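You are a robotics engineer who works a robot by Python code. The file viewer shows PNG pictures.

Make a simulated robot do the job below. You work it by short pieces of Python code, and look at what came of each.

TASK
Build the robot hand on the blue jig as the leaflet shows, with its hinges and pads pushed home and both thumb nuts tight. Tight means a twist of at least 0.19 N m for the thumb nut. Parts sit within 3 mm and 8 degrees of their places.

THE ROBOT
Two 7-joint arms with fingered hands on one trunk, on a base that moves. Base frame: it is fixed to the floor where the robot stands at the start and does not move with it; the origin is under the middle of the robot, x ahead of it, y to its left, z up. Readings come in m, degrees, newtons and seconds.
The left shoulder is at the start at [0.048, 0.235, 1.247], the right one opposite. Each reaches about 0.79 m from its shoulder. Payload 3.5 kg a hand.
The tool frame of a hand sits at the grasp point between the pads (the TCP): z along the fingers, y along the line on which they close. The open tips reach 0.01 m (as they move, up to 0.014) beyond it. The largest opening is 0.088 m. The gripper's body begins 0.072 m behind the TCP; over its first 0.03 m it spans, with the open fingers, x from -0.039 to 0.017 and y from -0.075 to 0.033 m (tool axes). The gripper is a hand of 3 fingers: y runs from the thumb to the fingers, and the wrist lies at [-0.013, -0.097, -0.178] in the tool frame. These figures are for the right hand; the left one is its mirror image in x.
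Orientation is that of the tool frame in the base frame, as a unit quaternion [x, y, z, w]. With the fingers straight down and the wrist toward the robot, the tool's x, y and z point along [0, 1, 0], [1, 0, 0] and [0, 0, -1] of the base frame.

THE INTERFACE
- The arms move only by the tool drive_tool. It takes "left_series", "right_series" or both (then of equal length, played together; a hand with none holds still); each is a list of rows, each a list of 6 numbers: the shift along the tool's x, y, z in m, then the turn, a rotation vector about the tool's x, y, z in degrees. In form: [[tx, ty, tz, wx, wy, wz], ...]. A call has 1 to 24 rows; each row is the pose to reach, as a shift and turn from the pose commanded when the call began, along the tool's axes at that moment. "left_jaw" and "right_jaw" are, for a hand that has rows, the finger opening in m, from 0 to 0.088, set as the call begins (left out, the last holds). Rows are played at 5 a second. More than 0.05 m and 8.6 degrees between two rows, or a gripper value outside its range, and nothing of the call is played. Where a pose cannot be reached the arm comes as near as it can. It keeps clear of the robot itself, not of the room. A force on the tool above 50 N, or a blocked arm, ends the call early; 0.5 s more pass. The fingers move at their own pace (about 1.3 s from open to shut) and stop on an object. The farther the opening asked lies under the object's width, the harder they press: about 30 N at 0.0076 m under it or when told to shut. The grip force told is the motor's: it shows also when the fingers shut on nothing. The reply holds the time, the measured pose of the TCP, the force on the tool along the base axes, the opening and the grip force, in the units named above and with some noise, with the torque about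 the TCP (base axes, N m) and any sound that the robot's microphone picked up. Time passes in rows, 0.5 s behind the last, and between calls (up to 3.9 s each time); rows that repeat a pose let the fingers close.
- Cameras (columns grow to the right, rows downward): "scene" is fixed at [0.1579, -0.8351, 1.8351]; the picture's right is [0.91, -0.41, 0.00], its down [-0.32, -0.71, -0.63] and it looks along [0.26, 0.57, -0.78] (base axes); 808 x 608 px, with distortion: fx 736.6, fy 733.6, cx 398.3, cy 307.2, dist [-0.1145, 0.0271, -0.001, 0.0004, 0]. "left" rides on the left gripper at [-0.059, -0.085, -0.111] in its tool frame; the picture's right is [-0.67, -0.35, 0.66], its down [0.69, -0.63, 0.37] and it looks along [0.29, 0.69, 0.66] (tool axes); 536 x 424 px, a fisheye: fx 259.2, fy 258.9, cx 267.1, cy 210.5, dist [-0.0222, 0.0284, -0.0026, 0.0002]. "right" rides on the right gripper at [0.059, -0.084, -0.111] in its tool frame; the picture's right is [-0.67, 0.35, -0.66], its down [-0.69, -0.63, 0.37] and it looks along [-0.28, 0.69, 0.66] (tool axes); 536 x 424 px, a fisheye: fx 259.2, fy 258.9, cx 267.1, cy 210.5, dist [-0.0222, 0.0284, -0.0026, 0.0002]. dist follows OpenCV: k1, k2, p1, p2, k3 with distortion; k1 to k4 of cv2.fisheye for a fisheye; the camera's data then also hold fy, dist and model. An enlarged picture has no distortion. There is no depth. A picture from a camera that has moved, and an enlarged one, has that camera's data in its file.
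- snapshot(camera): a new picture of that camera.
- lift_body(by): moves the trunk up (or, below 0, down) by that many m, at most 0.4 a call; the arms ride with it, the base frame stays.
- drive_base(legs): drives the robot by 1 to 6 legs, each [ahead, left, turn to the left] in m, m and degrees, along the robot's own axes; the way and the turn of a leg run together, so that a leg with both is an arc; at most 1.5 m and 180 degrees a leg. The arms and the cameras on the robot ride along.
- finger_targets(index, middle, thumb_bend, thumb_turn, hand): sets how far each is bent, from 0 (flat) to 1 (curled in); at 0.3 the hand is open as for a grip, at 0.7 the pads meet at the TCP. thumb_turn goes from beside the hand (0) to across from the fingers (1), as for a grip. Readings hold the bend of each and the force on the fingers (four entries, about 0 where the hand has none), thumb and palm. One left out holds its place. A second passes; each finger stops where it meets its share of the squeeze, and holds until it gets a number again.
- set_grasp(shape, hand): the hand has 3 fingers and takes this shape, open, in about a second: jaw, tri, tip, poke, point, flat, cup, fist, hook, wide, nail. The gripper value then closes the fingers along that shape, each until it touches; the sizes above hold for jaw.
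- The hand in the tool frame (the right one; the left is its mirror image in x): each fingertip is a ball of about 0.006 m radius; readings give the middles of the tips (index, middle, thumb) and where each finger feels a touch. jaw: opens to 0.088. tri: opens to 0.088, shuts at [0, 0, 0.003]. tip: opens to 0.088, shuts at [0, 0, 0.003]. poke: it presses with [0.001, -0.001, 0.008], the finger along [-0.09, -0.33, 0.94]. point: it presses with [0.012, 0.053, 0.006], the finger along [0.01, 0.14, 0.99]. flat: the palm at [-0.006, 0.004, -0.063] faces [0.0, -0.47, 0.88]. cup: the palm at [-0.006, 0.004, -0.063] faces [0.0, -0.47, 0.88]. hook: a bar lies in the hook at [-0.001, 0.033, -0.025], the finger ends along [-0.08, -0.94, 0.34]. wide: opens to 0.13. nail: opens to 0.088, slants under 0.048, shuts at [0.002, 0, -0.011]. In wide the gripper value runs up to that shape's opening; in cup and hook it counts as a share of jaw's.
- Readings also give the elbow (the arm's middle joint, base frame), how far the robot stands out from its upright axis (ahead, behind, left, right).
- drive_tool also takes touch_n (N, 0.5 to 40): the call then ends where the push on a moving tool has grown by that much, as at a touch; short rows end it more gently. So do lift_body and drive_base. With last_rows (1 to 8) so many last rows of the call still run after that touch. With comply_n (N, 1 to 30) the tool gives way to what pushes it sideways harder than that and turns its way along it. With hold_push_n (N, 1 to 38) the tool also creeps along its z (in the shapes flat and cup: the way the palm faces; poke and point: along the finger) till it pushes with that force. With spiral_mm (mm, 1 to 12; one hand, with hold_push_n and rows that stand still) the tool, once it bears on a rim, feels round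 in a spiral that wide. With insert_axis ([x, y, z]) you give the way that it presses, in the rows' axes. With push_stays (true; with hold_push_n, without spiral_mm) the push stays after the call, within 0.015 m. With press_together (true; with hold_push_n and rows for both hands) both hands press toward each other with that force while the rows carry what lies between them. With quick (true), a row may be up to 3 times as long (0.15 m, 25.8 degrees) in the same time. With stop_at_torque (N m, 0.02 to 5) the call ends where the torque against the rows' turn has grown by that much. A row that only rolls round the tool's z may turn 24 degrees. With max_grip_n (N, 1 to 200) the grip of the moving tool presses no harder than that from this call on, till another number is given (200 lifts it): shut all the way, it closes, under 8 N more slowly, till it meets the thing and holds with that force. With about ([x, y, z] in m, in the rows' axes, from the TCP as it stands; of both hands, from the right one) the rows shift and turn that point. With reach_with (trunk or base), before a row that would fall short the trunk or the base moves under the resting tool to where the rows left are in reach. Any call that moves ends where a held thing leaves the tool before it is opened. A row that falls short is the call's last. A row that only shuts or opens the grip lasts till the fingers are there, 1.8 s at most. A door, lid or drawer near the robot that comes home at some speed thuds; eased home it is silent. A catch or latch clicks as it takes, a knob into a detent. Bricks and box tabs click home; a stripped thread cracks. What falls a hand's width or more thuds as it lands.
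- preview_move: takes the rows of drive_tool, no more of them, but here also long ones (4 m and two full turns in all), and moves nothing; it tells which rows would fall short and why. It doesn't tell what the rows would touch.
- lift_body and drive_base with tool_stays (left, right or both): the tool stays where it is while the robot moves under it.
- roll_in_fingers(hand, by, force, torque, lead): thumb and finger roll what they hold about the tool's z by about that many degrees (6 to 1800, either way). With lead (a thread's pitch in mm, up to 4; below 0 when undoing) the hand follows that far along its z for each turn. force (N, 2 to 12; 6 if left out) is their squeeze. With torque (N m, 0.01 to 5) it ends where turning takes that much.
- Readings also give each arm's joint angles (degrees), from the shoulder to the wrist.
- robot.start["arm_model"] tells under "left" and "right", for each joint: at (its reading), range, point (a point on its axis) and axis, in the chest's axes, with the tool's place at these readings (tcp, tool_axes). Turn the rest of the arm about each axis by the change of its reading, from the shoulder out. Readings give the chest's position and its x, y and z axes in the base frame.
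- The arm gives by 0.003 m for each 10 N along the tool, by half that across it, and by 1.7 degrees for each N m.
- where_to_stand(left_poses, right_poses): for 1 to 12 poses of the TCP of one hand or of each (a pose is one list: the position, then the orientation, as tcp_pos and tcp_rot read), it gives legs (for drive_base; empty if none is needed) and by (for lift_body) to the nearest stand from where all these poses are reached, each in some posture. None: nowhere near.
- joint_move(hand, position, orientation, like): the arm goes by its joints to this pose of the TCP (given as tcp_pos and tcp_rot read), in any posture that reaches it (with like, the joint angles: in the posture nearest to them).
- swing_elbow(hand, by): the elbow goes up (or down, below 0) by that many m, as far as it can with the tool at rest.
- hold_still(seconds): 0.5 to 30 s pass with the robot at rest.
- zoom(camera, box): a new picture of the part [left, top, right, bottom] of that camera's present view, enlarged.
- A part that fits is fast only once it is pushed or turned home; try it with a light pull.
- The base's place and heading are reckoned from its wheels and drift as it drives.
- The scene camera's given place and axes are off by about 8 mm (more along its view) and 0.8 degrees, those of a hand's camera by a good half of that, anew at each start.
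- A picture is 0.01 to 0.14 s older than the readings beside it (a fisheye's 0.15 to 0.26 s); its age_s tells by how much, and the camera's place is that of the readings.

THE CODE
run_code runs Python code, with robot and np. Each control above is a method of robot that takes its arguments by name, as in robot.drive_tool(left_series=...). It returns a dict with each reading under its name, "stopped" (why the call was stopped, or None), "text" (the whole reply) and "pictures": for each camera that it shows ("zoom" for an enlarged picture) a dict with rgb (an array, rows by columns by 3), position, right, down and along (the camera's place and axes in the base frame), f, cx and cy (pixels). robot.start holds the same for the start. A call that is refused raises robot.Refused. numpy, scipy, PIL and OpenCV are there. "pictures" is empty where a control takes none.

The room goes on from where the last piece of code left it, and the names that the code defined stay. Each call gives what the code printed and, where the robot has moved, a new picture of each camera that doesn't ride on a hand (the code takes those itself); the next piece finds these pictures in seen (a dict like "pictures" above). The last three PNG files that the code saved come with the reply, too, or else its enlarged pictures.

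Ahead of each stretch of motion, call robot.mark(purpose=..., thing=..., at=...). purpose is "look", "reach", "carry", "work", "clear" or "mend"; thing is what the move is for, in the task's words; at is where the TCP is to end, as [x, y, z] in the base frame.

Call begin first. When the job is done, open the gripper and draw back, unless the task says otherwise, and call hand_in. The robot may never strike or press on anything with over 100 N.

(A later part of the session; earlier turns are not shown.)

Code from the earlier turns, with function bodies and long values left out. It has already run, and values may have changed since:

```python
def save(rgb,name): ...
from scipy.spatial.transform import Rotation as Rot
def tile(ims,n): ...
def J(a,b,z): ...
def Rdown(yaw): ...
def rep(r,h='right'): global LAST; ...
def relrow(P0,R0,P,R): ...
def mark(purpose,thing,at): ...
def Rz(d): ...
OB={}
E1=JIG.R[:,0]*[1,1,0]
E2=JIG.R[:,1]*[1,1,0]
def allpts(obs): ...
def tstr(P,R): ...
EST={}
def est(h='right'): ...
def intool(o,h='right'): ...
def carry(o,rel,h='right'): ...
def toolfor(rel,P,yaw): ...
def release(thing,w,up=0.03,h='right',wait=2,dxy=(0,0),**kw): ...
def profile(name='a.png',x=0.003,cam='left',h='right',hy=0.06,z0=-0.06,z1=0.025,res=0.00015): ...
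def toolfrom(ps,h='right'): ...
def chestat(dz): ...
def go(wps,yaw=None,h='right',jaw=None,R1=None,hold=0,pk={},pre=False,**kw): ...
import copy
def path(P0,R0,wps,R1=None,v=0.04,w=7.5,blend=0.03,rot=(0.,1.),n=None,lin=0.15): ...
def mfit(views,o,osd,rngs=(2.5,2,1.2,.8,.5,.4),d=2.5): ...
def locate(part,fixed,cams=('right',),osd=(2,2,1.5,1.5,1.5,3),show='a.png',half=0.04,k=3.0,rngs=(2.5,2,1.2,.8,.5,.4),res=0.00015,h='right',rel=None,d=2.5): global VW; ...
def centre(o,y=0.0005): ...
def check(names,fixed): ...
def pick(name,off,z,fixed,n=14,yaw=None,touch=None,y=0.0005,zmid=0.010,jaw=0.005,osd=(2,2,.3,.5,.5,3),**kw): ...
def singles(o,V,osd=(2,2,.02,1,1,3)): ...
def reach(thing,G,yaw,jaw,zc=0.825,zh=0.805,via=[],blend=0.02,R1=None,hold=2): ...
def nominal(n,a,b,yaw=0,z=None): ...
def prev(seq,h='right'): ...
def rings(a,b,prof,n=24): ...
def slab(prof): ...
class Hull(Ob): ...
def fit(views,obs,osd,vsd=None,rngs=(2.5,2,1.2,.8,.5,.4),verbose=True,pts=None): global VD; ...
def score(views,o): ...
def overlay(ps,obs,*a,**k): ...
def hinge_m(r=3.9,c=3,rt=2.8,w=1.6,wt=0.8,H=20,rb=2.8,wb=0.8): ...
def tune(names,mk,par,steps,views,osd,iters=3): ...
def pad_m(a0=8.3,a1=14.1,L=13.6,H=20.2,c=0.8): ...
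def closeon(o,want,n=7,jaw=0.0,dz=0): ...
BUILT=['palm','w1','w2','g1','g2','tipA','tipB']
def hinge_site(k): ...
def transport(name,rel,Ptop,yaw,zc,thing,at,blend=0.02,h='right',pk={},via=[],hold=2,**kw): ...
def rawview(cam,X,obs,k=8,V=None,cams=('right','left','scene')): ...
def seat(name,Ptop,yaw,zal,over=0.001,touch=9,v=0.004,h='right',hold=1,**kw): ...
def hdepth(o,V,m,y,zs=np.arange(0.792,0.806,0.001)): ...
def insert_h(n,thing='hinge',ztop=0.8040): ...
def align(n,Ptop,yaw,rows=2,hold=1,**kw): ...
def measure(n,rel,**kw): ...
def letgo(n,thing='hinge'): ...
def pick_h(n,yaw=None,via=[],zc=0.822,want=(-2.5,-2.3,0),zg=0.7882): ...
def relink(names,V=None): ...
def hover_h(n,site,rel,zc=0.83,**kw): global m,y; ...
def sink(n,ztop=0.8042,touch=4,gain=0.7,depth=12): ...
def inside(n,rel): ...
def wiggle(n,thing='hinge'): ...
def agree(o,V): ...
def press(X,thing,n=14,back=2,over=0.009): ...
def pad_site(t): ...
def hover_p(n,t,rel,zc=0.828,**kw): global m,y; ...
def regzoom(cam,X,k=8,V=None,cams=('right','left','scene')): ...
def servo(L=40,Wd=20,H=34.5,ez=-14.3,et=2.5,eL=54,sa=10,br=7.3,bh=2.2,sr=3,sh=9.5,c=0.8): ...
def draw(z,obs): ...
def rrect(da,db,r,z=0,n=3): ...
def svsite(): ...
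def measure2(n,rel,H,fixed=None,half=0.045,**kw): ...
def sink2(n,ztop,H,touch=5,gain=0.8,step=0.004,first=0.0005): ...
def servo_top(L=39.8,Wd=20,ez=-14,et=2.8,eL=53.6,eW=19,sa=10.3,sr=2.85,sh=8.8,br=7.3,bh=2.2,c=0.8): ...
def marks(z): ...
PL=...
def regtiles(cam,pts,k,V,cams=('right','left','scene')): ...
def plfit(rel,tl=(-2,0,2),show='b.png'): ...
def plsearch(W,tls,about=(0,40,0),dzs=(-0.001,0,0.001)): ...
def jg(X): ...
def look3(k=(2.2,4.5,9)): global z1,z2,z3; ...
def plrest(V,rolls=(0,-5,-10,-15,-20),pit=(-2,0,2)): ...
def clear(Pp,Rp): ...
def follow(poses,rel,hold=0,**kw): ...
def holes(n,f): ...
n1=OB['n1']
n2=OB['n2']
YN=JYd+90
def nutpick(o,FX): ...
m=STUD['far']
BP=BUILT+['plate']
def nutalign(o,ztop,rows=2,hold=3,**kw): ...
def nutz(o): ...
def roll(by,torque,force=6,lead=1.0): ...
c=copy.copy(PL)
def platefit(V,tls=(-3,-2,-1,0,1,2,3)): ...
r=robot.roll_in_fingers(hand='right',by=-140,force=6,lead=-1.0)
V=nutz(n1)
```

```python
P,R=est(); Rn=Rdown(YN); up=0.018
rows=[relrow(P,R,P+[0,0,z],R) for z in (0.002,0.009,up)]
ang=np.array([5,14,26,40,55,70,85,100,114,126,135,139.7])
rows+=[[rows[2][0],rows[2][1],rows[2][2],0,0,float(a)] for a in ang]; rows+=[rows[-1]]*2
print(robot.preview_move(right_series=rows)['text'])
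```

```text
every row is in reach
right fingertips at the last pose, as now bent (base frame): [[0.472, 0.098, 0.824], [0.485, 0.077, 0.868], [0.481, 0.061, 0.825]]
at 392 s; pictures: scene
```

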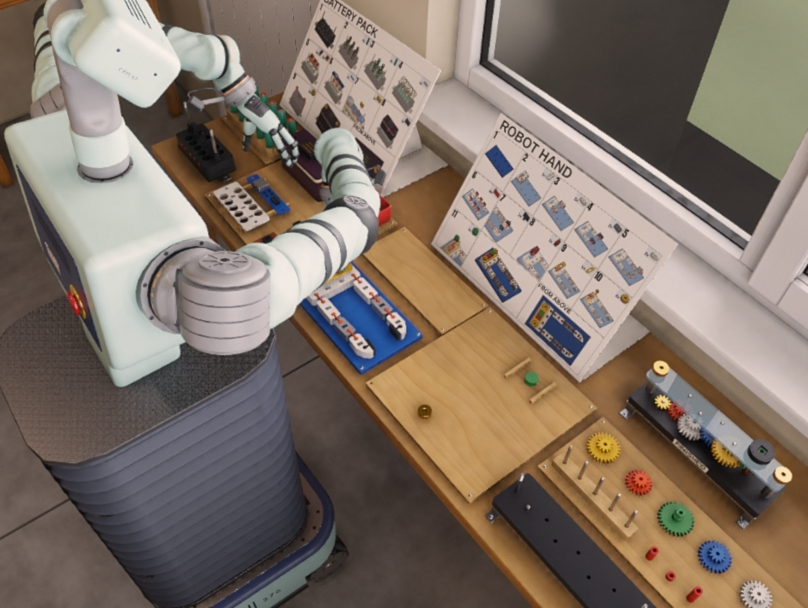

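```python
mark('mend','thumb nut',np.r_[n1.P[:2],0.810])
r=rep(robot.drive_tool(right_series=rows,right_jaw=0.034)); EST['right']=None; print(r['right_fingertips'])
V=locate(None,[OB[k] for k in BUILT],cams=('right','left','scene'),k=3.5); relink(['palm']); V=nutz(n1); W=platefit(V,tls=(0,1,2))
```

```text
t=395.3 P=[0.4742 0.0802 0.8279] yaw=102.83 z=[-0.006 -0.001 -1.   ] F=[0.2, 0.0, 0.6] T=[-0.05, 0.03, 0.02] w=0.0318 g=0.1 q=[64.2, 32.4, -73.8, 96.7, 90.2, -54.9, -4.2] stop=None
  > right joints allow a turn about the tool's z of: [120.0, -230.0]
[[0.001, 0.0236, 0.0036], [-0.009, -0.0026, -0.0395], [-0.0004, -0.0233, 0.0037]]
 view 0 [-0.04  0.05  0.04  0.06  0.12 -0.08] in 643 screws 3 / 6
 view 1 [ 0.88 -0.51  0.   -0.04  0.02 -0.02] in 900 screws 8 / 9
 view 2 [-0.01 -0.05  0.04  0.01  0.01 -0.01] in 163 screws 9 / 14
tool P=[0.4744 0.0805 0.8284] yaw=102.71 z=[-0.005  0.    -1.   ]
palm: P=[0.437  0.0619 0.791 ] yaw=102.39 up=[0.001 0.    1.   ] jig(a,b,yaw)=(0.01,79.53,89.65) sd [0.04 0.03 0.03 0.04 0.04 0.07] in [207, 268, 120] / 431
 view 0 [-0.1   0.27  0.41 -0.02  0.14 -0.1 ] in 936 screws 4 / 6
 view 1 [ 0.8  -0.62  0.01 -0.03 -0.   -0.02] in 1257 screws 7 / 10
 view 2 [-0.02 -0.01  0.01  0.    0.   -0.01] in 379 screws 9 / 14
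tool P=[0.4743 0.0806 0.8286] yaw=102.70 z=[-0.006 -0.001 -1.   ]
n1: P=[0.4741 0.0784 0.8124] yaw=-0.00 up=[0.014 0.003 1.   ] jig(a,b,yaw)=(39.90,87.43,-12.74) sd [0.08 0.08 0.09 0.54 0.57 0.01] in [74, 66, 57] / 116
gap to plate 0.17 in tool [ 0.5598 -2.0847 16.2244]
plate: P=[0.4349 0.069  0.7993] yaw=102.22 up=[0.026 0.009 1.   ] jig(a,b,yaw)=(-0.42,86.96,89.48) sd [0.04 0.03 0.04 0.18 0.08 0.06] in [303, 247, 174] / 578
hole tops near, far [-40.4  87.3 800.4] [ 39.6  86.6 798.2]
at 395 s; pictures: scene, b.png, c.png
```

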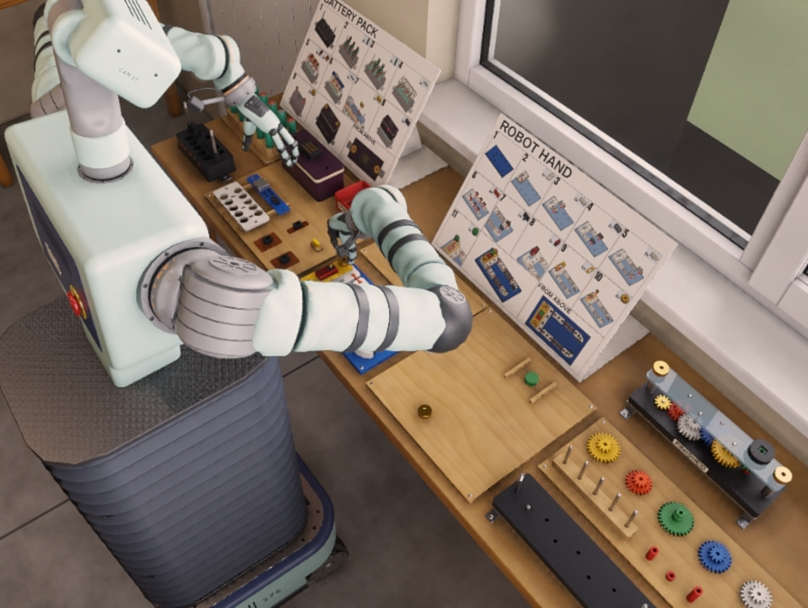

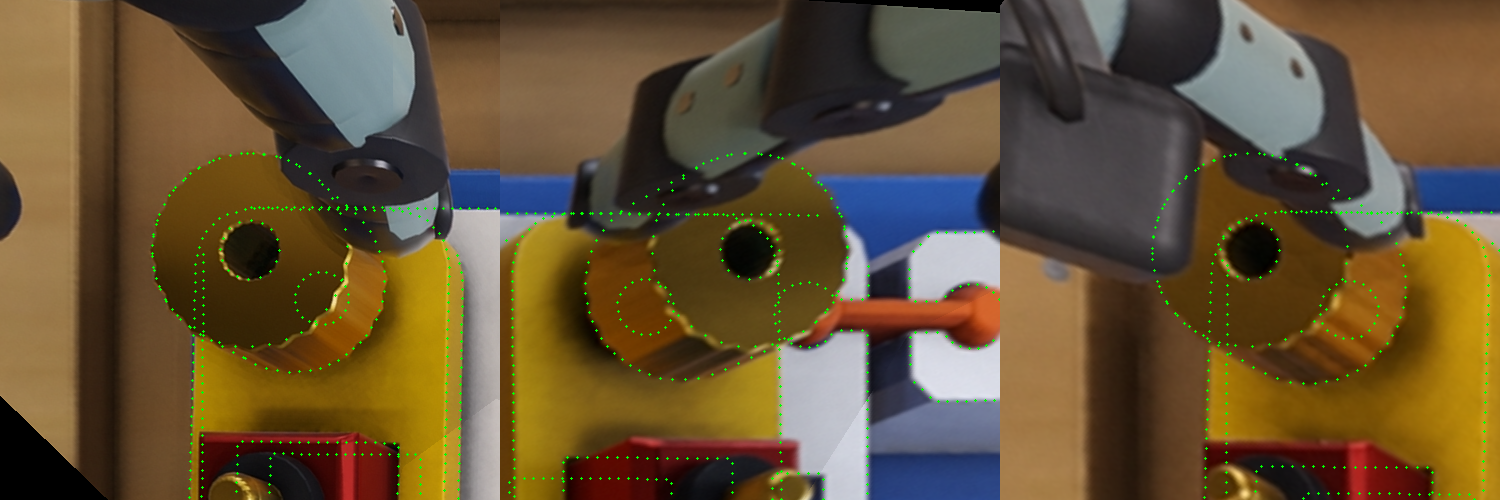

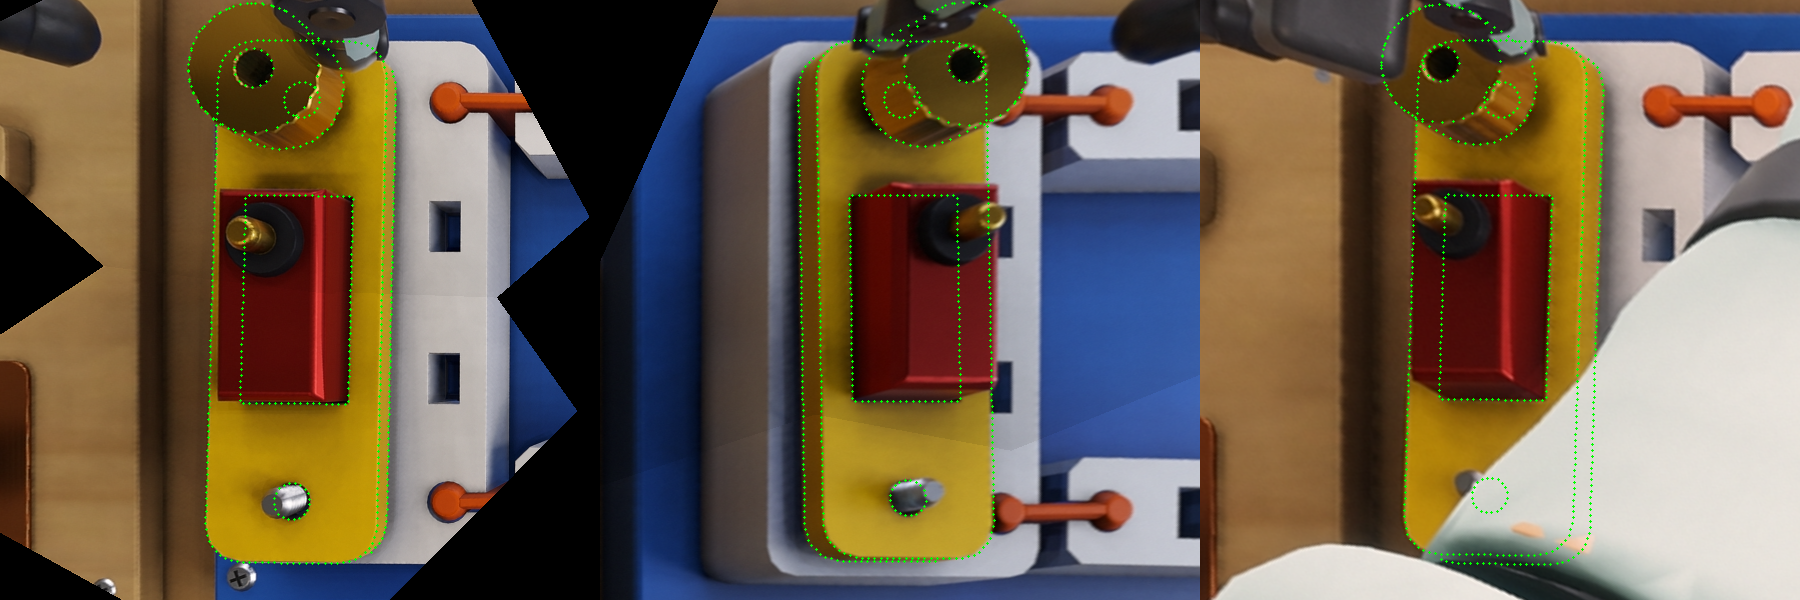

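```python
def onnut(o,ztcp=None,n=3,hold=2,**kw):
    R=Rdown(YN); G=o.P-R@np.array([0.0003,-0.0003,0]); G[2]=o.P[2]-0.0017 if ztcp is None else ztcp
    r=go([G],YN,pk=dict(n=n),hold=hold,**kw); V=locate(None,[OB[k] for k in BP]+[o],cams=('right','left','scene'),k=3.5); print('nut in tool',intool(o)[0]*1000); return r
onnut(n1,hold=3)
assert np.abs(intool(n1)[0][:2]).max()<0.002
r=robot.roll_in_fingers(hand='right',by=-70,force=6,torque=0.06); rep(r); EST['right']=None; print(r['right_fingertips'])
n1.P[2]+=0.0002; V=nutz(n1); W=platefit(V,tls=(-1,0,1,2))
```

```text
t=396.6 P=[0.4737 0.0784 0.8103] yaw=102.95 z=[ 0.004  0.002 -1.   ] F=[0.6, 0.1, 0.6] T=[0.01, -0.03, -0.02] w=0.0318 g=0.0 q=[62.3, 31.6, -74.4, 95.2, 88.0, -53.3, -6.1] stop=None
  > right joints allow a turn about the tool's z of: [120.0, -230.0]
 view 0 [ 0.05 -1.82  1.39 -0.02  0.02 -0.12] in 1014 screws 4 / 5
 view 1 [ 1.   -0.86  0.24 -0.03  0.01 -0.03] in 1184 screws 8 / 10
 view 2 [-0.   -0.02  0.03  0.    0.01 -0.01] in 435 screws 9 / 13
tool P=[0.4725 0.0787 0.8111] yaw=102.86 z=[ 0.005  0.002 -1.   ]
nut in tool [-1.5295 -0.6932 -1.3055]
t=407.5 P=[0.4737 0.0783 0.8104] yaw=102.95 z=[ 0.004  0.002 -1.   ] F=[0.5, 0.6, 1.0] T=[0.0, -0.03, 0.03] w=0.0275 g=0.1 q=[62.3, 31.6, -74.4, 95.2, 88.0, -53.3, -6.1] stop=None
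  > fingers rolled: -68.0
  > strokes: 4
[[0.0009, 0.019, 0.0043], [-0.0072, -0.0036, -0.0422], [0.0001, -0.021, 0.0014]]
 view 0 [ 0.1  -1.9   1.48 -0.06 -0.01 -0.13] in 701 screws 4 / 5
 view 1 [ 1.   -0.72 -0.07 -0.04 -0.01 -0.03] in 1036 screws 8 / 10
 view 2 [-0.01 -0.01  0.05  0.    0.   -0.  ] in 312 screws 9 / 13
tool P=[0.4726 0.0785 0.8112] yaw=102.85 z=[ 0.005  0.001 -1.   ]
n1: P=[0.4743 0.0783 0.813 ] yaw=-0.00 up=[0.001 0.003 1.   ] jig(a,b,yaw)=(40.04,87.35,-12.73) sd [0.09 0.09 0.11 0.6  0.67 0.01] in [80, 36, 19] / 116
gap to plate 0.82 in tool [-1.5969 -0.5676 -1.8351]
plate: P=[0.4351 0.0697 0.7985] yaw=102.79 up=[ 0.002 -0.013  1.   ] jig(a,b,yaw)=(-0.08,87.57,90.06) sd [0.05 0.03 0.04 0.15 0.08 0.06] in [267, 264, 195] / 578
hole tops near, far [-40.1  87.5 798.4] [ 39.9  87.6 798.5]
at 407 s; pictures: scene, b.png, c.png
```

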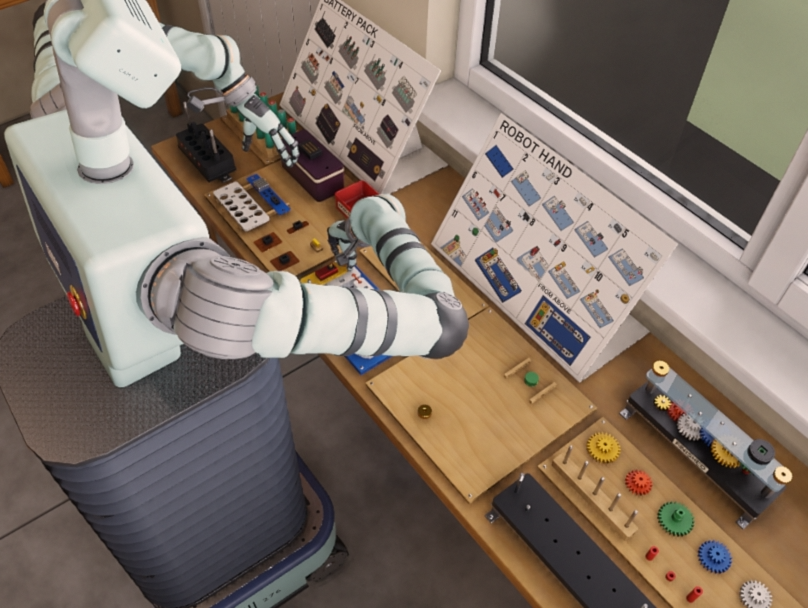

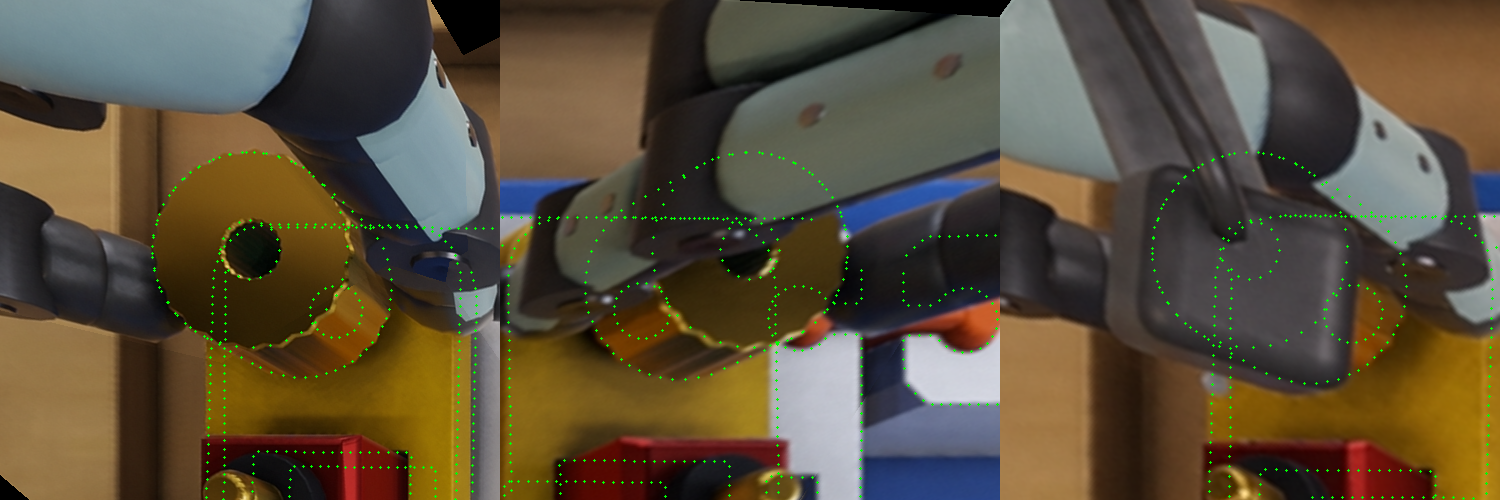

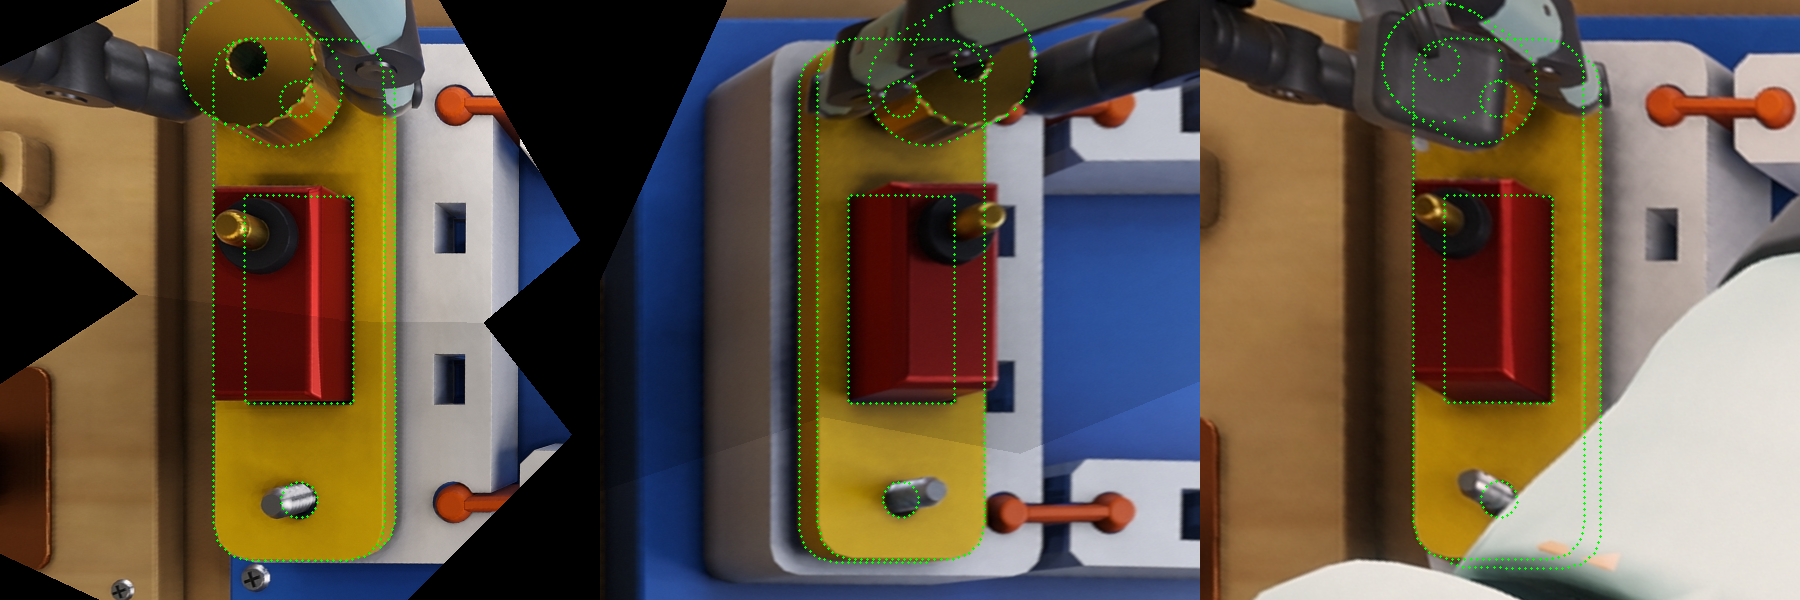

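```python
r=release('thumb nut',0.036,0.016,wait=0)
G=np.r_[n2.P[:2],0.7825]; mark('reach','thumb nut',G); P0,_=est()
r=go([J(30,-100,0.828),np.r_[G[:2],0.822]+0.015*E2,np.r_[G[:2],0.802]],YN,pk=dict(blend=0.03),hold=3)
FX=[OB[k] for k in ['tipA','tipB','g1','g2','p2','p1','sp','rail']]
V=locate(n2,FX,cams=('right','left','scene'),osd=(1,1,.3,.3,.3,.01),half=0.03,k=3,d=1); print(intool(n2)[0]*1000)
```

```text
t=408.3 P=[0.4748 0.0781 0.8273] yaw=102.95 z=[ 0.004  0.002 -1.   ] F=[-0.4, 0.6, 0.0] T=[-0.01, 0.02, -0.03] w=0.0353 g=0.1 q=[63.9, 32.7, -73.8, 97.3, 89.2, -54.6, -4.1] stop=None
  > right joints allow a turn about the tool's z of: [120.0, -230.0]
t=412.2 P=[ 0.4794 -0.2719  0.7995] yaw=102.72 z=[-0.005  0.006 -1.   ] F=[-0.6, -0.6, -0.6] T=[0.04, -0.01, -0.01] w=0.0353 g=0.0 q=[31.3, 83.3, -59.9, 110.2, 128.4, -49.5, -67.8] stop=None
  > right joints allow a turn about the tool's z of: [30.0, -210.0]
 view 0 [-0.46 -1.11  0.12  0.07  0.04  0.  ] in 409 screws 2 / 2
 view 1 [-0.53  0.89  1.49 -0.11 -0.05  0.  ] in 702 screws 10 / 11
 view 2 [ 0.06 -0.05 -0.18  0.   -0.    0.  ] in 826 screws 14 / 15
tool P=[ 0.4776 -0.2718  0.8015] yaw=102.76 z=[-0.004  0.005 -1.   ]
n2: P=[ 0.4797 -0.2716  0.7839] yaw=0.00 up=[-0.001  0.001  1.   ] jig(a,b,yaw)=(-31.84,-255.14,-12.73) sd [0.07 0.07 0.08 0.27 0.28 0.01] in [75, 51, 79] / 117
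[-2.1044 -0.349  17.6015]
at 412 s; pictures: scene, a.png
```

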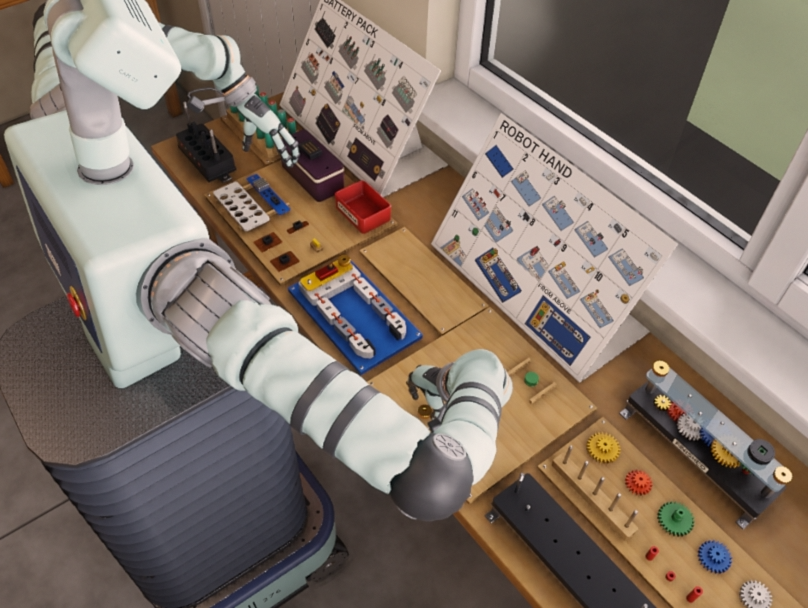

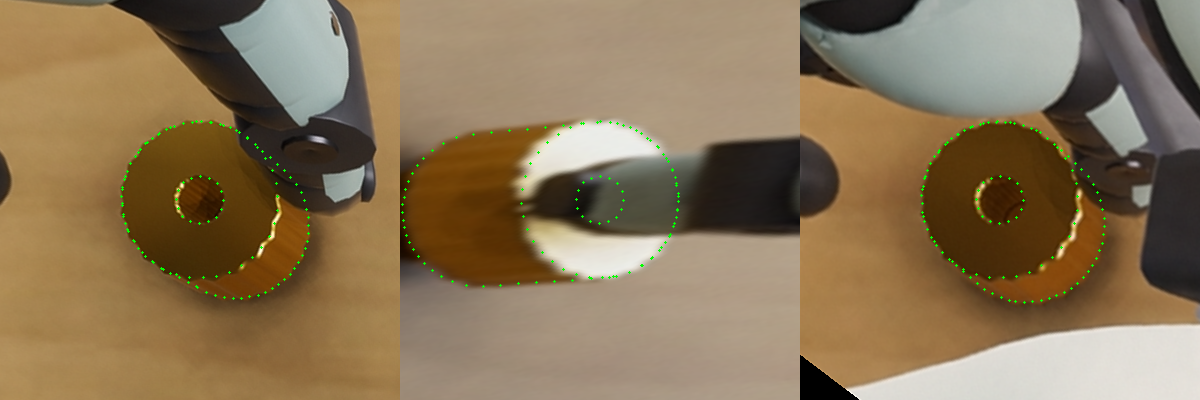

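```python
def nutpick(o,FX):
    R=Rdown(YN); G=o.P-R@np.array([0.0003,0.0,0]); G[2]=0.7825
    r=go([G],YN,pk=dict(n=3),hold=3); print(r['right_fingertips'])
    V=locate(None,FX+[o],cams=('right','left','scene'),k=3); print(intool(o)[0]*1000)
    P,R=est(); d=intool(o)[0]-np.array([0.0003,0.0004,0]); d[2]=np.clip(P[2]-0.7824,-0.002,0.002); d[np.abs(d)<0.0006]=0; row=[float(v) for v in d]+[0,0,0]
    r=rep(robot.drive_tool(right_series=[row]*6,right_jaw=0.0,max_grip_n=8)); EST['right']=None; print(r['right_fingertips'],r['right_finger forces'],r['right_touch'])
    V=locate(o,FX,cams=('right','left','scene'),osd=(1.5,1.5,.5,1,1,.01),half=0.03,k=3,d=1); rel=intool(o); print(rel[0]*1000); return rel
rel=nutpick(n2,FX)
```

```text
t=413.4 P=[ 0.4806 -0.2717  0.7817] yaw=102.26 z=[ 0.004  0.    -1.   ] F=[-0.1, -0.7, 0.2] T=[0.03, 0.02, 0.01] w=0.0353 g=0.1 q=[30.5, 80.7, -60.4, 107.6, 126.4, -48.4, -68.7] stop=None
  > right joints allow a turn about the tool's z of: [30.0, -210.0]
[[0.0002, 0.0238, 0.0039], [-0.0068, -0.0036, -0.0389], [-0.0002, -0.0238, 0.0019]]
 view 0 [-1.57 -3.04  0.18  0.18 -0.03 -0.12] in 568 screws 2 / 3
 view 1 [-0.58  0.77  1.47 -0.11 -0.05  0.01] in 736 screws 9 / 10
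 view 2 [ 0.04 -0.05 -0.17  0.   -0.    0.  ] in 888 screws 14 / 15
tool P=[ 0.4802 -0.2709  0.7825] yaw=102.27 z=[ 0.003  0.002 -1.   ]
[ 0.6586 -0.5087 -1.4104]
t=415.8 P=[ 0.4818 -0.2735  0.7814] yaw=102.26 z=[ 0.004  0.    -1.   ] F=[0.3, -0.2, 0.5] T=[-0.01, -0.04, 0.01] w=0.0193 g=7.4 q=[30.4, 80.7, -60.4, 107.4, 126.6, -48.5, -68.9] stop=None
  > right joints allow a turn about the tool's z of: [30.0, -210.0]
[[0.0001, 0.0134, 0.0029], [-0.007, -0.0032, -0.048], [0.0, -0.0175, 0.0022]] [7.2, 0.0, 0.0, 0.1, 7.2, 0.0] [[0.001, 0.01, 0.0029], None, [-0.0013, -0.013, 0.0022]]
 view 0 [-0.08 -1.13  0.15  0.08 -0.02 -0.08] in 491 screws 2 / 3
 view 1 [-0.48  0.92  1.59 -0.11 -0.04  0.01] in 663 screws 10 / 11
 view 2 [ 0.04 -0.08 -0.17  0.   -0.    0.  ] in 820 screws 14 / 15
tool P=[ 0.4808 -0.2718  0.7822] yaw=102.26 z=[ 0.003  0.001 -1.   ]
n2: P=[ 0.4806 -0.2743  0.7841] yaw=-0.00 up=[-0.007 -0.001  1.   ] jig(a,b,yaw)=(-31.53,-257.97,-12.74) sd [0.08 0.1  0.11 0.59 0.69 0.01] in [61, 36, 45] / 117
[ 0.7046 -2.3992 -1.8666]
at 416 s; pictures: scene, a.png
```

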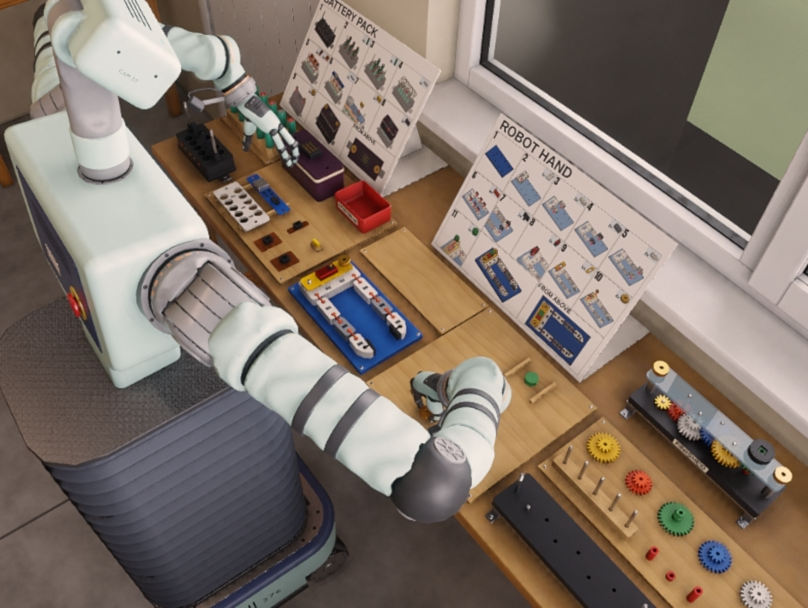

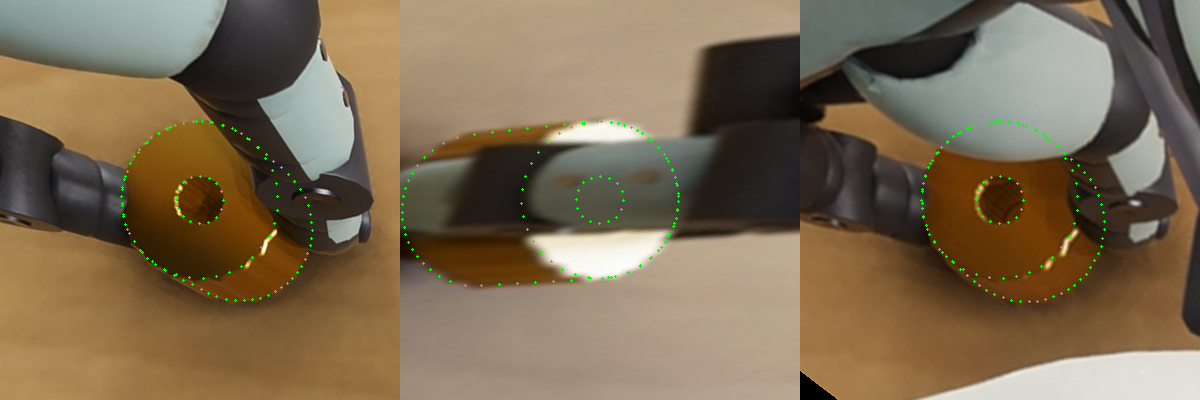

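```python
m=J(-39.7,87.55,0.8058); R=Rdown(YN); Pt=np.r_[m[:2],0.8258]-R@rel[0]; P0,_=est(); mark('carry','thumb nut',np.r_[Pt[:2],0.8105])
r=go([np.r_[P0[:2],0.826],J(-20,-100,0.83),np.r_[Pt[:2],0.833],Pt],R1=R,hold=3,pk=dict(blend=0.02)); print(r['right_fingertips'],r['right_finger forces'])
e=measure2('n2',rel,14,fixed=BP,half=0.03,osd=(1.5,1.5,1,3,3,.01),res=0.00012); relink(['palm']); print(jg(OB['palm'].w((8,40,0))))
```

```text
t=419.9 P=[0.3958 0.063  0.8228] yaw=102.95 z=[ 0.002 -0.004 -1.   ] F=[0.6, -0.4, -0.6] T=[-0.01, -0.01, 0.0] w=0.0193 g=7.5 q=[57.1, 33.2, -75.0, 112.1, 73.8, -59.8, 13.5] stop=None
  > right joints allow a turn about the tool's z of: [100.0, -250.0]
[[0.0001, 0.0134, 0.0029], [-0.0071, -0.0028, -0.0486], [0.0, -0.0175, 0.0022]] [7.0, 0.0, 0.0, 0.0, 7.0, 0.1]
 view 0 [ 0.12 -1.11  0.72 -0.03 -0.14 -0.07] in 616 screws 5 / 6
 view 1 [-1.08 -0.7   0.48 -0.11 -0.02 -0.03] in 961 screws 9 / 11
 view 2 [-0.06 -0.02  0.13  0.    0.   -0.01] in 390 screws 9 / 14
tool P=[0.3949 0.0638 0.8234] yaw=102.80 z=[ 0.003 -0.007 -1.   ]
n2: P=[0.3944 0.0612 0.8253] yaw=0.53 up=[-0.018 -0.004  1.   ] jig(a,b,yaw)=(-41.69,88.26,-12.21) sd [0.1  0.12 0.14 0.87 0.9  0.01] in [58, 33, 18] / 116
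per view da,db,score [[0.02, 0.08, 57.11], [0.35, 0.02, 30.14], [-0.24, -0.6, 23.25]]
bottom off by a,b -1.74 0.71 yaw 0.54 z 0.8113
palm: P=[0.4374 0.062  0.791 ] yaw=102.44 up=[0.001 0.    1.   ] jig(a,b,yaw)=(0.46,79.53,89.71) sd [0.04 0.03 0.03 0.05 0.04 0.06] in [231, 247, 164] / 431
[-39.5  87.7 791.1]
at 420 s; pictures: scene, b.png
```

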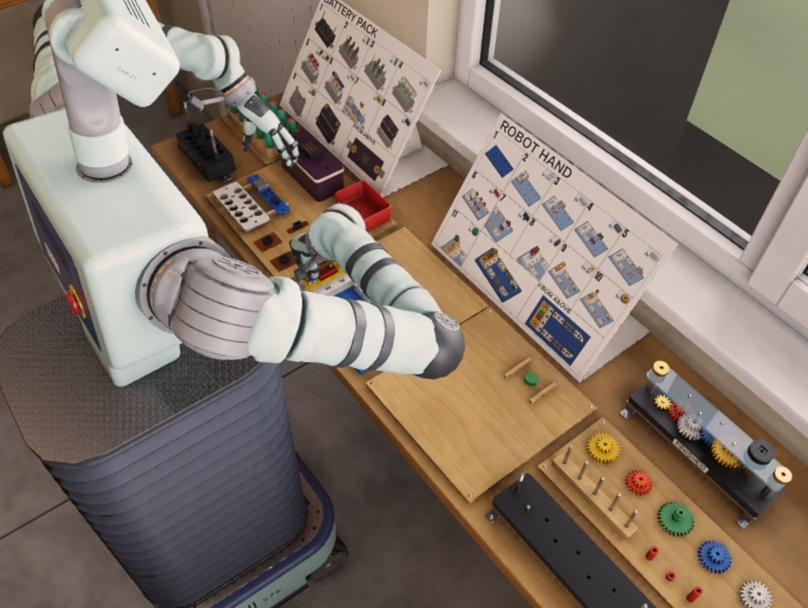

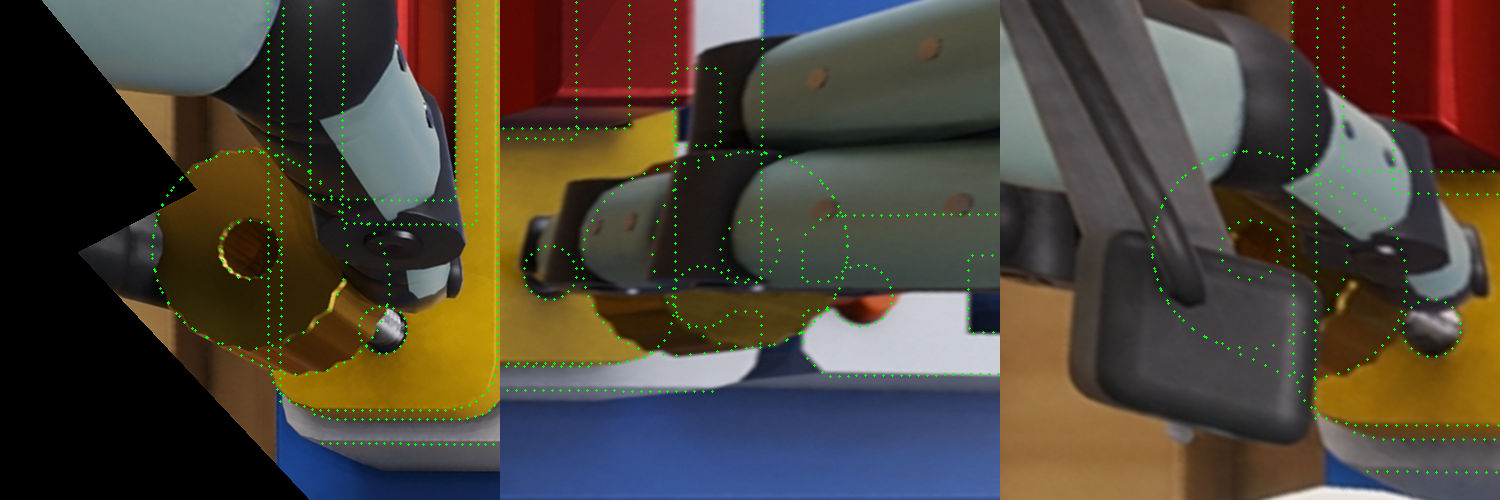

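```python
m=J(-39.4,87.55,0.8058)
rel=nutalign(n2,0.8218)
e=measure2('n2',rel,14,fixed=BP,half=0.03,osd=(1.5,1.5,.7,2,2,.01),res=0.00012); print(jg(n2.w((0,0,-5)))-jg(m))
```

```text
t=421.1 P=[0.397  0.0609 0.819 ] yaw=102.95 z=[-0.006 -0.005 -1.   ] F=[0.1, 0.1, -0.3] T=[-0.02, 0.04, 0.03] w=0.0193 g=8.1 q=[56.9, 33.2, -75.0, 111.2, 74.5, -59.0, 12.2] stop=None
  > right joints allow a turn about the tool's z of: [100.0, -240.0]
 view 0 [-0.1  -1.53 -0.65 -0.08 -0.07 -0.08] in 682 screws 5 / 6
 view 1 [-1.01 -0.57  0.43 -0.13  0.   -0.03] in 1029 screws 9 / 11
 view 2 [-0.06 -0.05  0.12  0.    0.   -0.  ] in 409 screws 9 / 14
tool P=[0.3961 0.0629 0.8196] yaw=102.81 z=[-0.006 -0.004 -1.   ]
n2: P=[0.3956 0.0603 0.8215] yaw=0.54 up=[-0.016  0.002  1.   ] jig(a,b,yaw)=(-40.71,87.13,-12.20) sd [0.08 0.1  0.12 0.77 0.81 0.01] in [71, 43, 16] / 116
per view da,db,score [[-0.01, -0.01, 65.91], [-0.0, 0.0, 39.56], [-0.16, 0.46, 17.01]]
bottom off by a,b -1.1 -0.5 yaw 0.55 z 0.8075
[-1.2 -0.4 10.7]
at 421 s; pictures: scene, b.png
```

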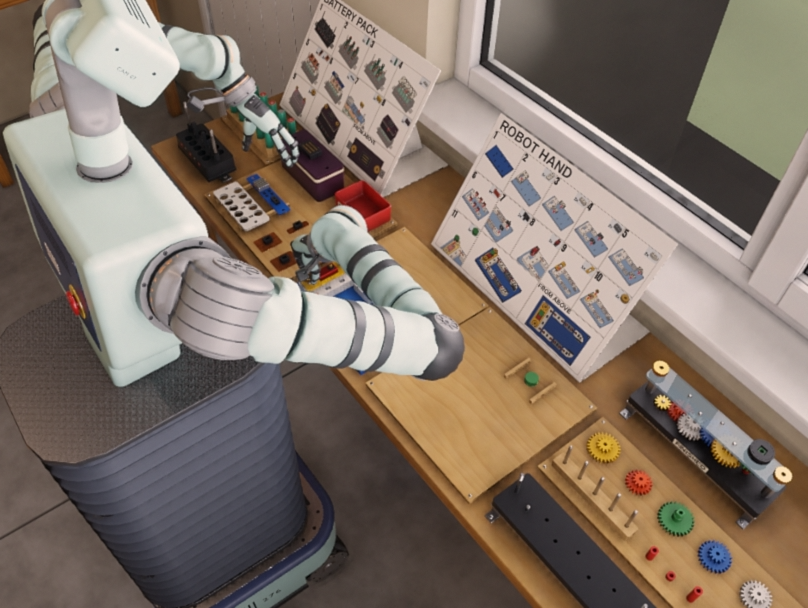

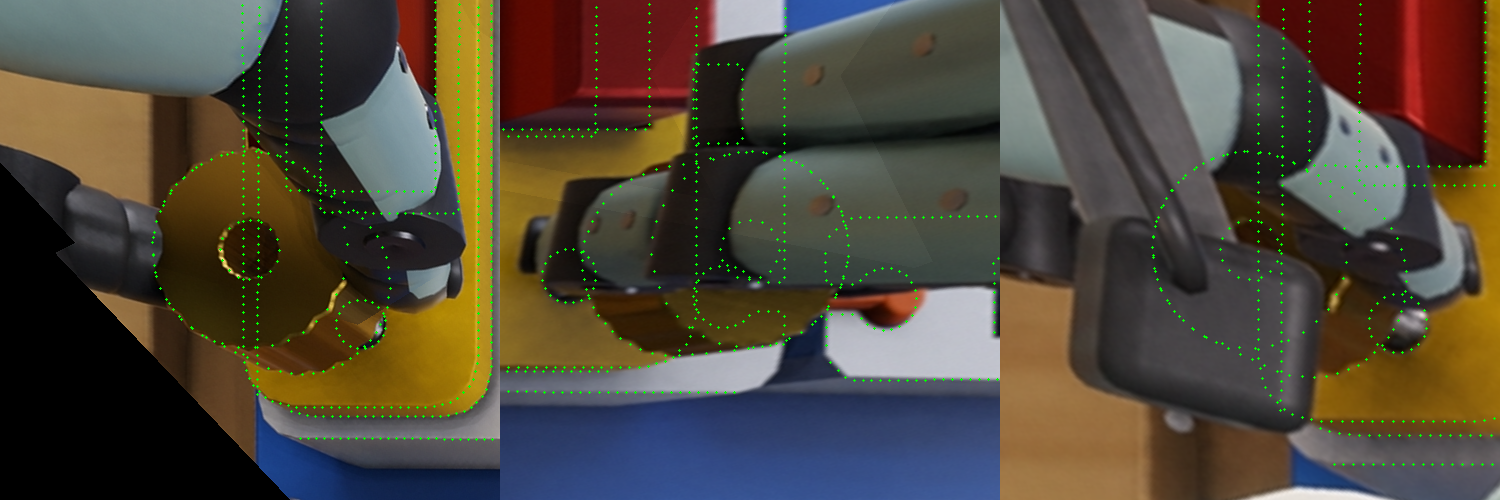

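```python
rel=intool(n2); P,R=est(); d=0.0011*E1+0.0002*E2
rows=[relrow(P,R,P+d-[0,0,z],R) for z in (0.0003,0.0015,0.003,0.0045,0.006,0.0075,0.009,0.010)]
r=rep(robot.drive_tool(right_series=rows,touch_n=3)); EST['right']=None; print(r['right_fingertips'],r['right_finger forces'],r['right_touch'],r.get('sound'))
e=measure2('n2',rel,14,fixed=BP,half=0.03,osd=(1.5,1.5,1,2,2,.01),res=0.00012); print(intool(n2)[0]*1000)
```

```text
t=423.0 P=[0.397  0.0635 0.8121] yaw=102.95 z=[-0.006 -0.005 -1.   ] F=[-1.7, -0.3, 1.6] T=[0.01, -0.03, 0.0] w=0.0193 g=7.8 q=[56.4, 32.8, -75.3, 110.1, 74.2, -58.3, 11.2] stop=stopped in row 7 (right hand): the force on the tool changed by as much as was asked; the commanded pose now lies on the row's line, as far along as the tool got
  > right joints allow a turn about the tool's z of: [100.0, -240.0]
  > stopped in row 7 (right hand): the force on the tool changed by as much as was asked; the commanded pose now lies on the row's line, as far along as the tool got
[[0.0001, 0.0134, 0.0029], [-0.0071, -0.0028, -0.0486], [0.0, -0.0175, 0.0022]] [7.4, 0.0, 0.1, 0.1, 7.5, 0.0] [[-0.0002, 0.0097, 0.0025], None, [0.0, -0.0129, 0.0022]] None
 view 0 [-0.08  0.43  1.37 -0.06  0.01 -0.05] in 664 screws 5 / 6
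 view 1 [-0.79 -0.33  0.23 -0.16  0.03 -0.04] in 1009 screws 10 / 11
 view 2 [-0.04 -0.02  0.11  0.    0.01 -0.01] in 376 screws 9 / 13
tool P=[0.3973 0.0637 0.8138] yaw=102.81 z=[-0.007 -0.005 -1.   ]
n2: P=[0.3964 0.0612 0.8161] yaw=0.55 up=[-0.026  0.005  1.   ] jig(a,b,yaw)=(-39.74,87.77,-12.18) sd [0.09 0.11 0.13 0.76 0.88 0.01] in [74, 30, 21] / 116
per view da,db,score [[-0.03, 0.04, 64.33], [0.01, -0.01, 27.74], [0.06, -0.04, 17.26]]
bottom off by a,b 0.01 0.07 yaw 0.56 z 0.8021
[ 1.496  -2.2442 -2.2023]
at 423 s; pictures: scene, b.png
```

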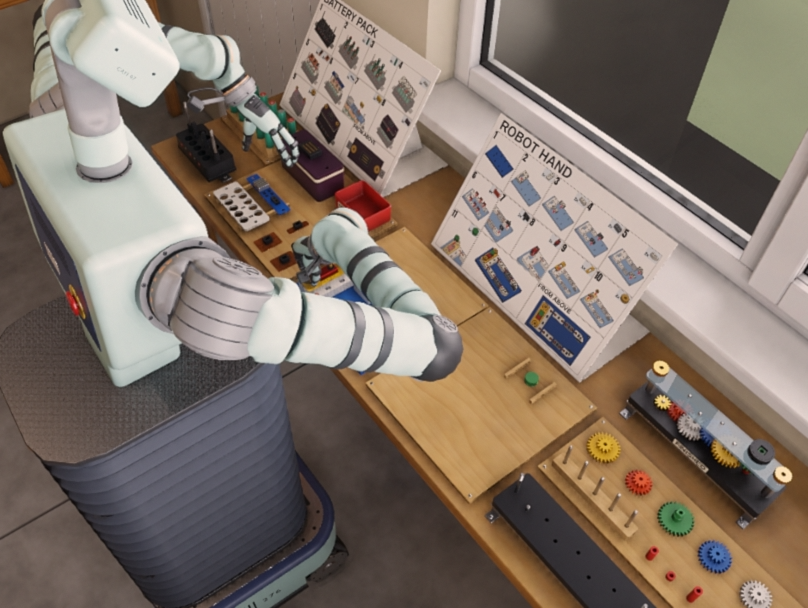

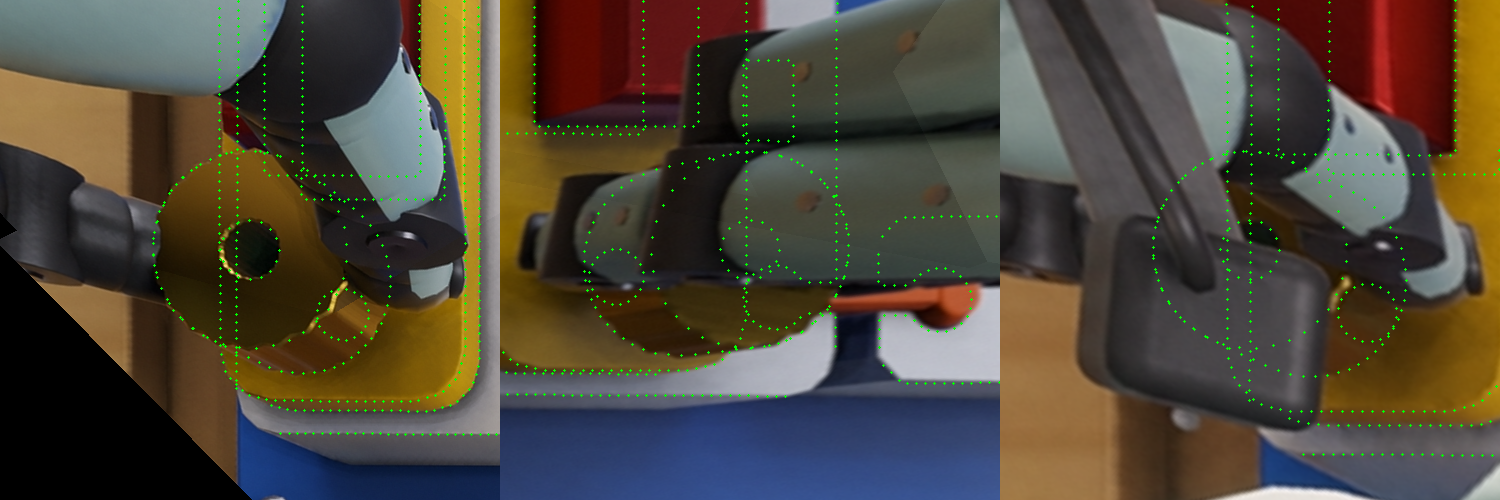

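```python
mark('work','thumb nut',np.r_[m[:2],0.8105])
r=roll(1080,0.06)
n2.P[2]-=0.0032; V=nutz(n2); W=platefit(V,tls=(-2,-1,0,1))
```

```text
t=480.3 P=[0.3979 0.0625 0.8094] yaw=102.95 z=[-0.006 -0.005 -1.   ] F=[-0.3, 0.3, -0.5] T=[0.0, -0.02, 0.04] w=0.0259 g=0.0 q=[56.1, 32.7, -75.4, 109.8, 73.9, -58.0, 10.8] stop=None
  > fingers rolled: 1081.0
  > strokes: 29
[[0.0071, 0.0167, 0.0031], [-0.007, -0.0022, -0.0429], [-0.0066, -0.0203, 0.0023]] None
 view 0 [-0.01  0.31  1.25 -0.04 -0.07  0.09] in 444 screws 5 / 5
 view 1 [-0.88 -1.04  0.84 -0.08  0.01 -0.03] in 779 screws 9 / 11
 view 2 [ 0.    0.05 -0.1   0.    0.   -0.  ] in 171 screws 9 / 13
tool P=[0.3979 0.0635 0.8107] yaw=102.80 z=[-0.006 -0.004 -1.   ]
n2: P=[0.3962 0.0603 0.8129] yaw=0.00 up=[-0.002  0.005  1.   ] jig(a,b,yaw)=(-40.11,87.00,-12.73) sd [0.08 0.11 0.14 0.59 0.7  0.01] in [87, 36, 29] / 116
gap to plate 0.74 in tool [ 2.3533 -2.7065 -2.2461]
plate: P=[0.4355 0.0701 0.7986] yaw=103.42 up=[ 0.003 -0.011  1.   ] jig(a,b,yaw)=(0.34,87.90,90.68) sd [0.05 0.04 0.04 0.23 0.1  0.07] in [217, 219, 132] / 578
hole tops near, far [-39.7  87.4 798.6] [ 40.3  88.4 798.6]
at 480 s; pictures: scene, b.png, c.png
```

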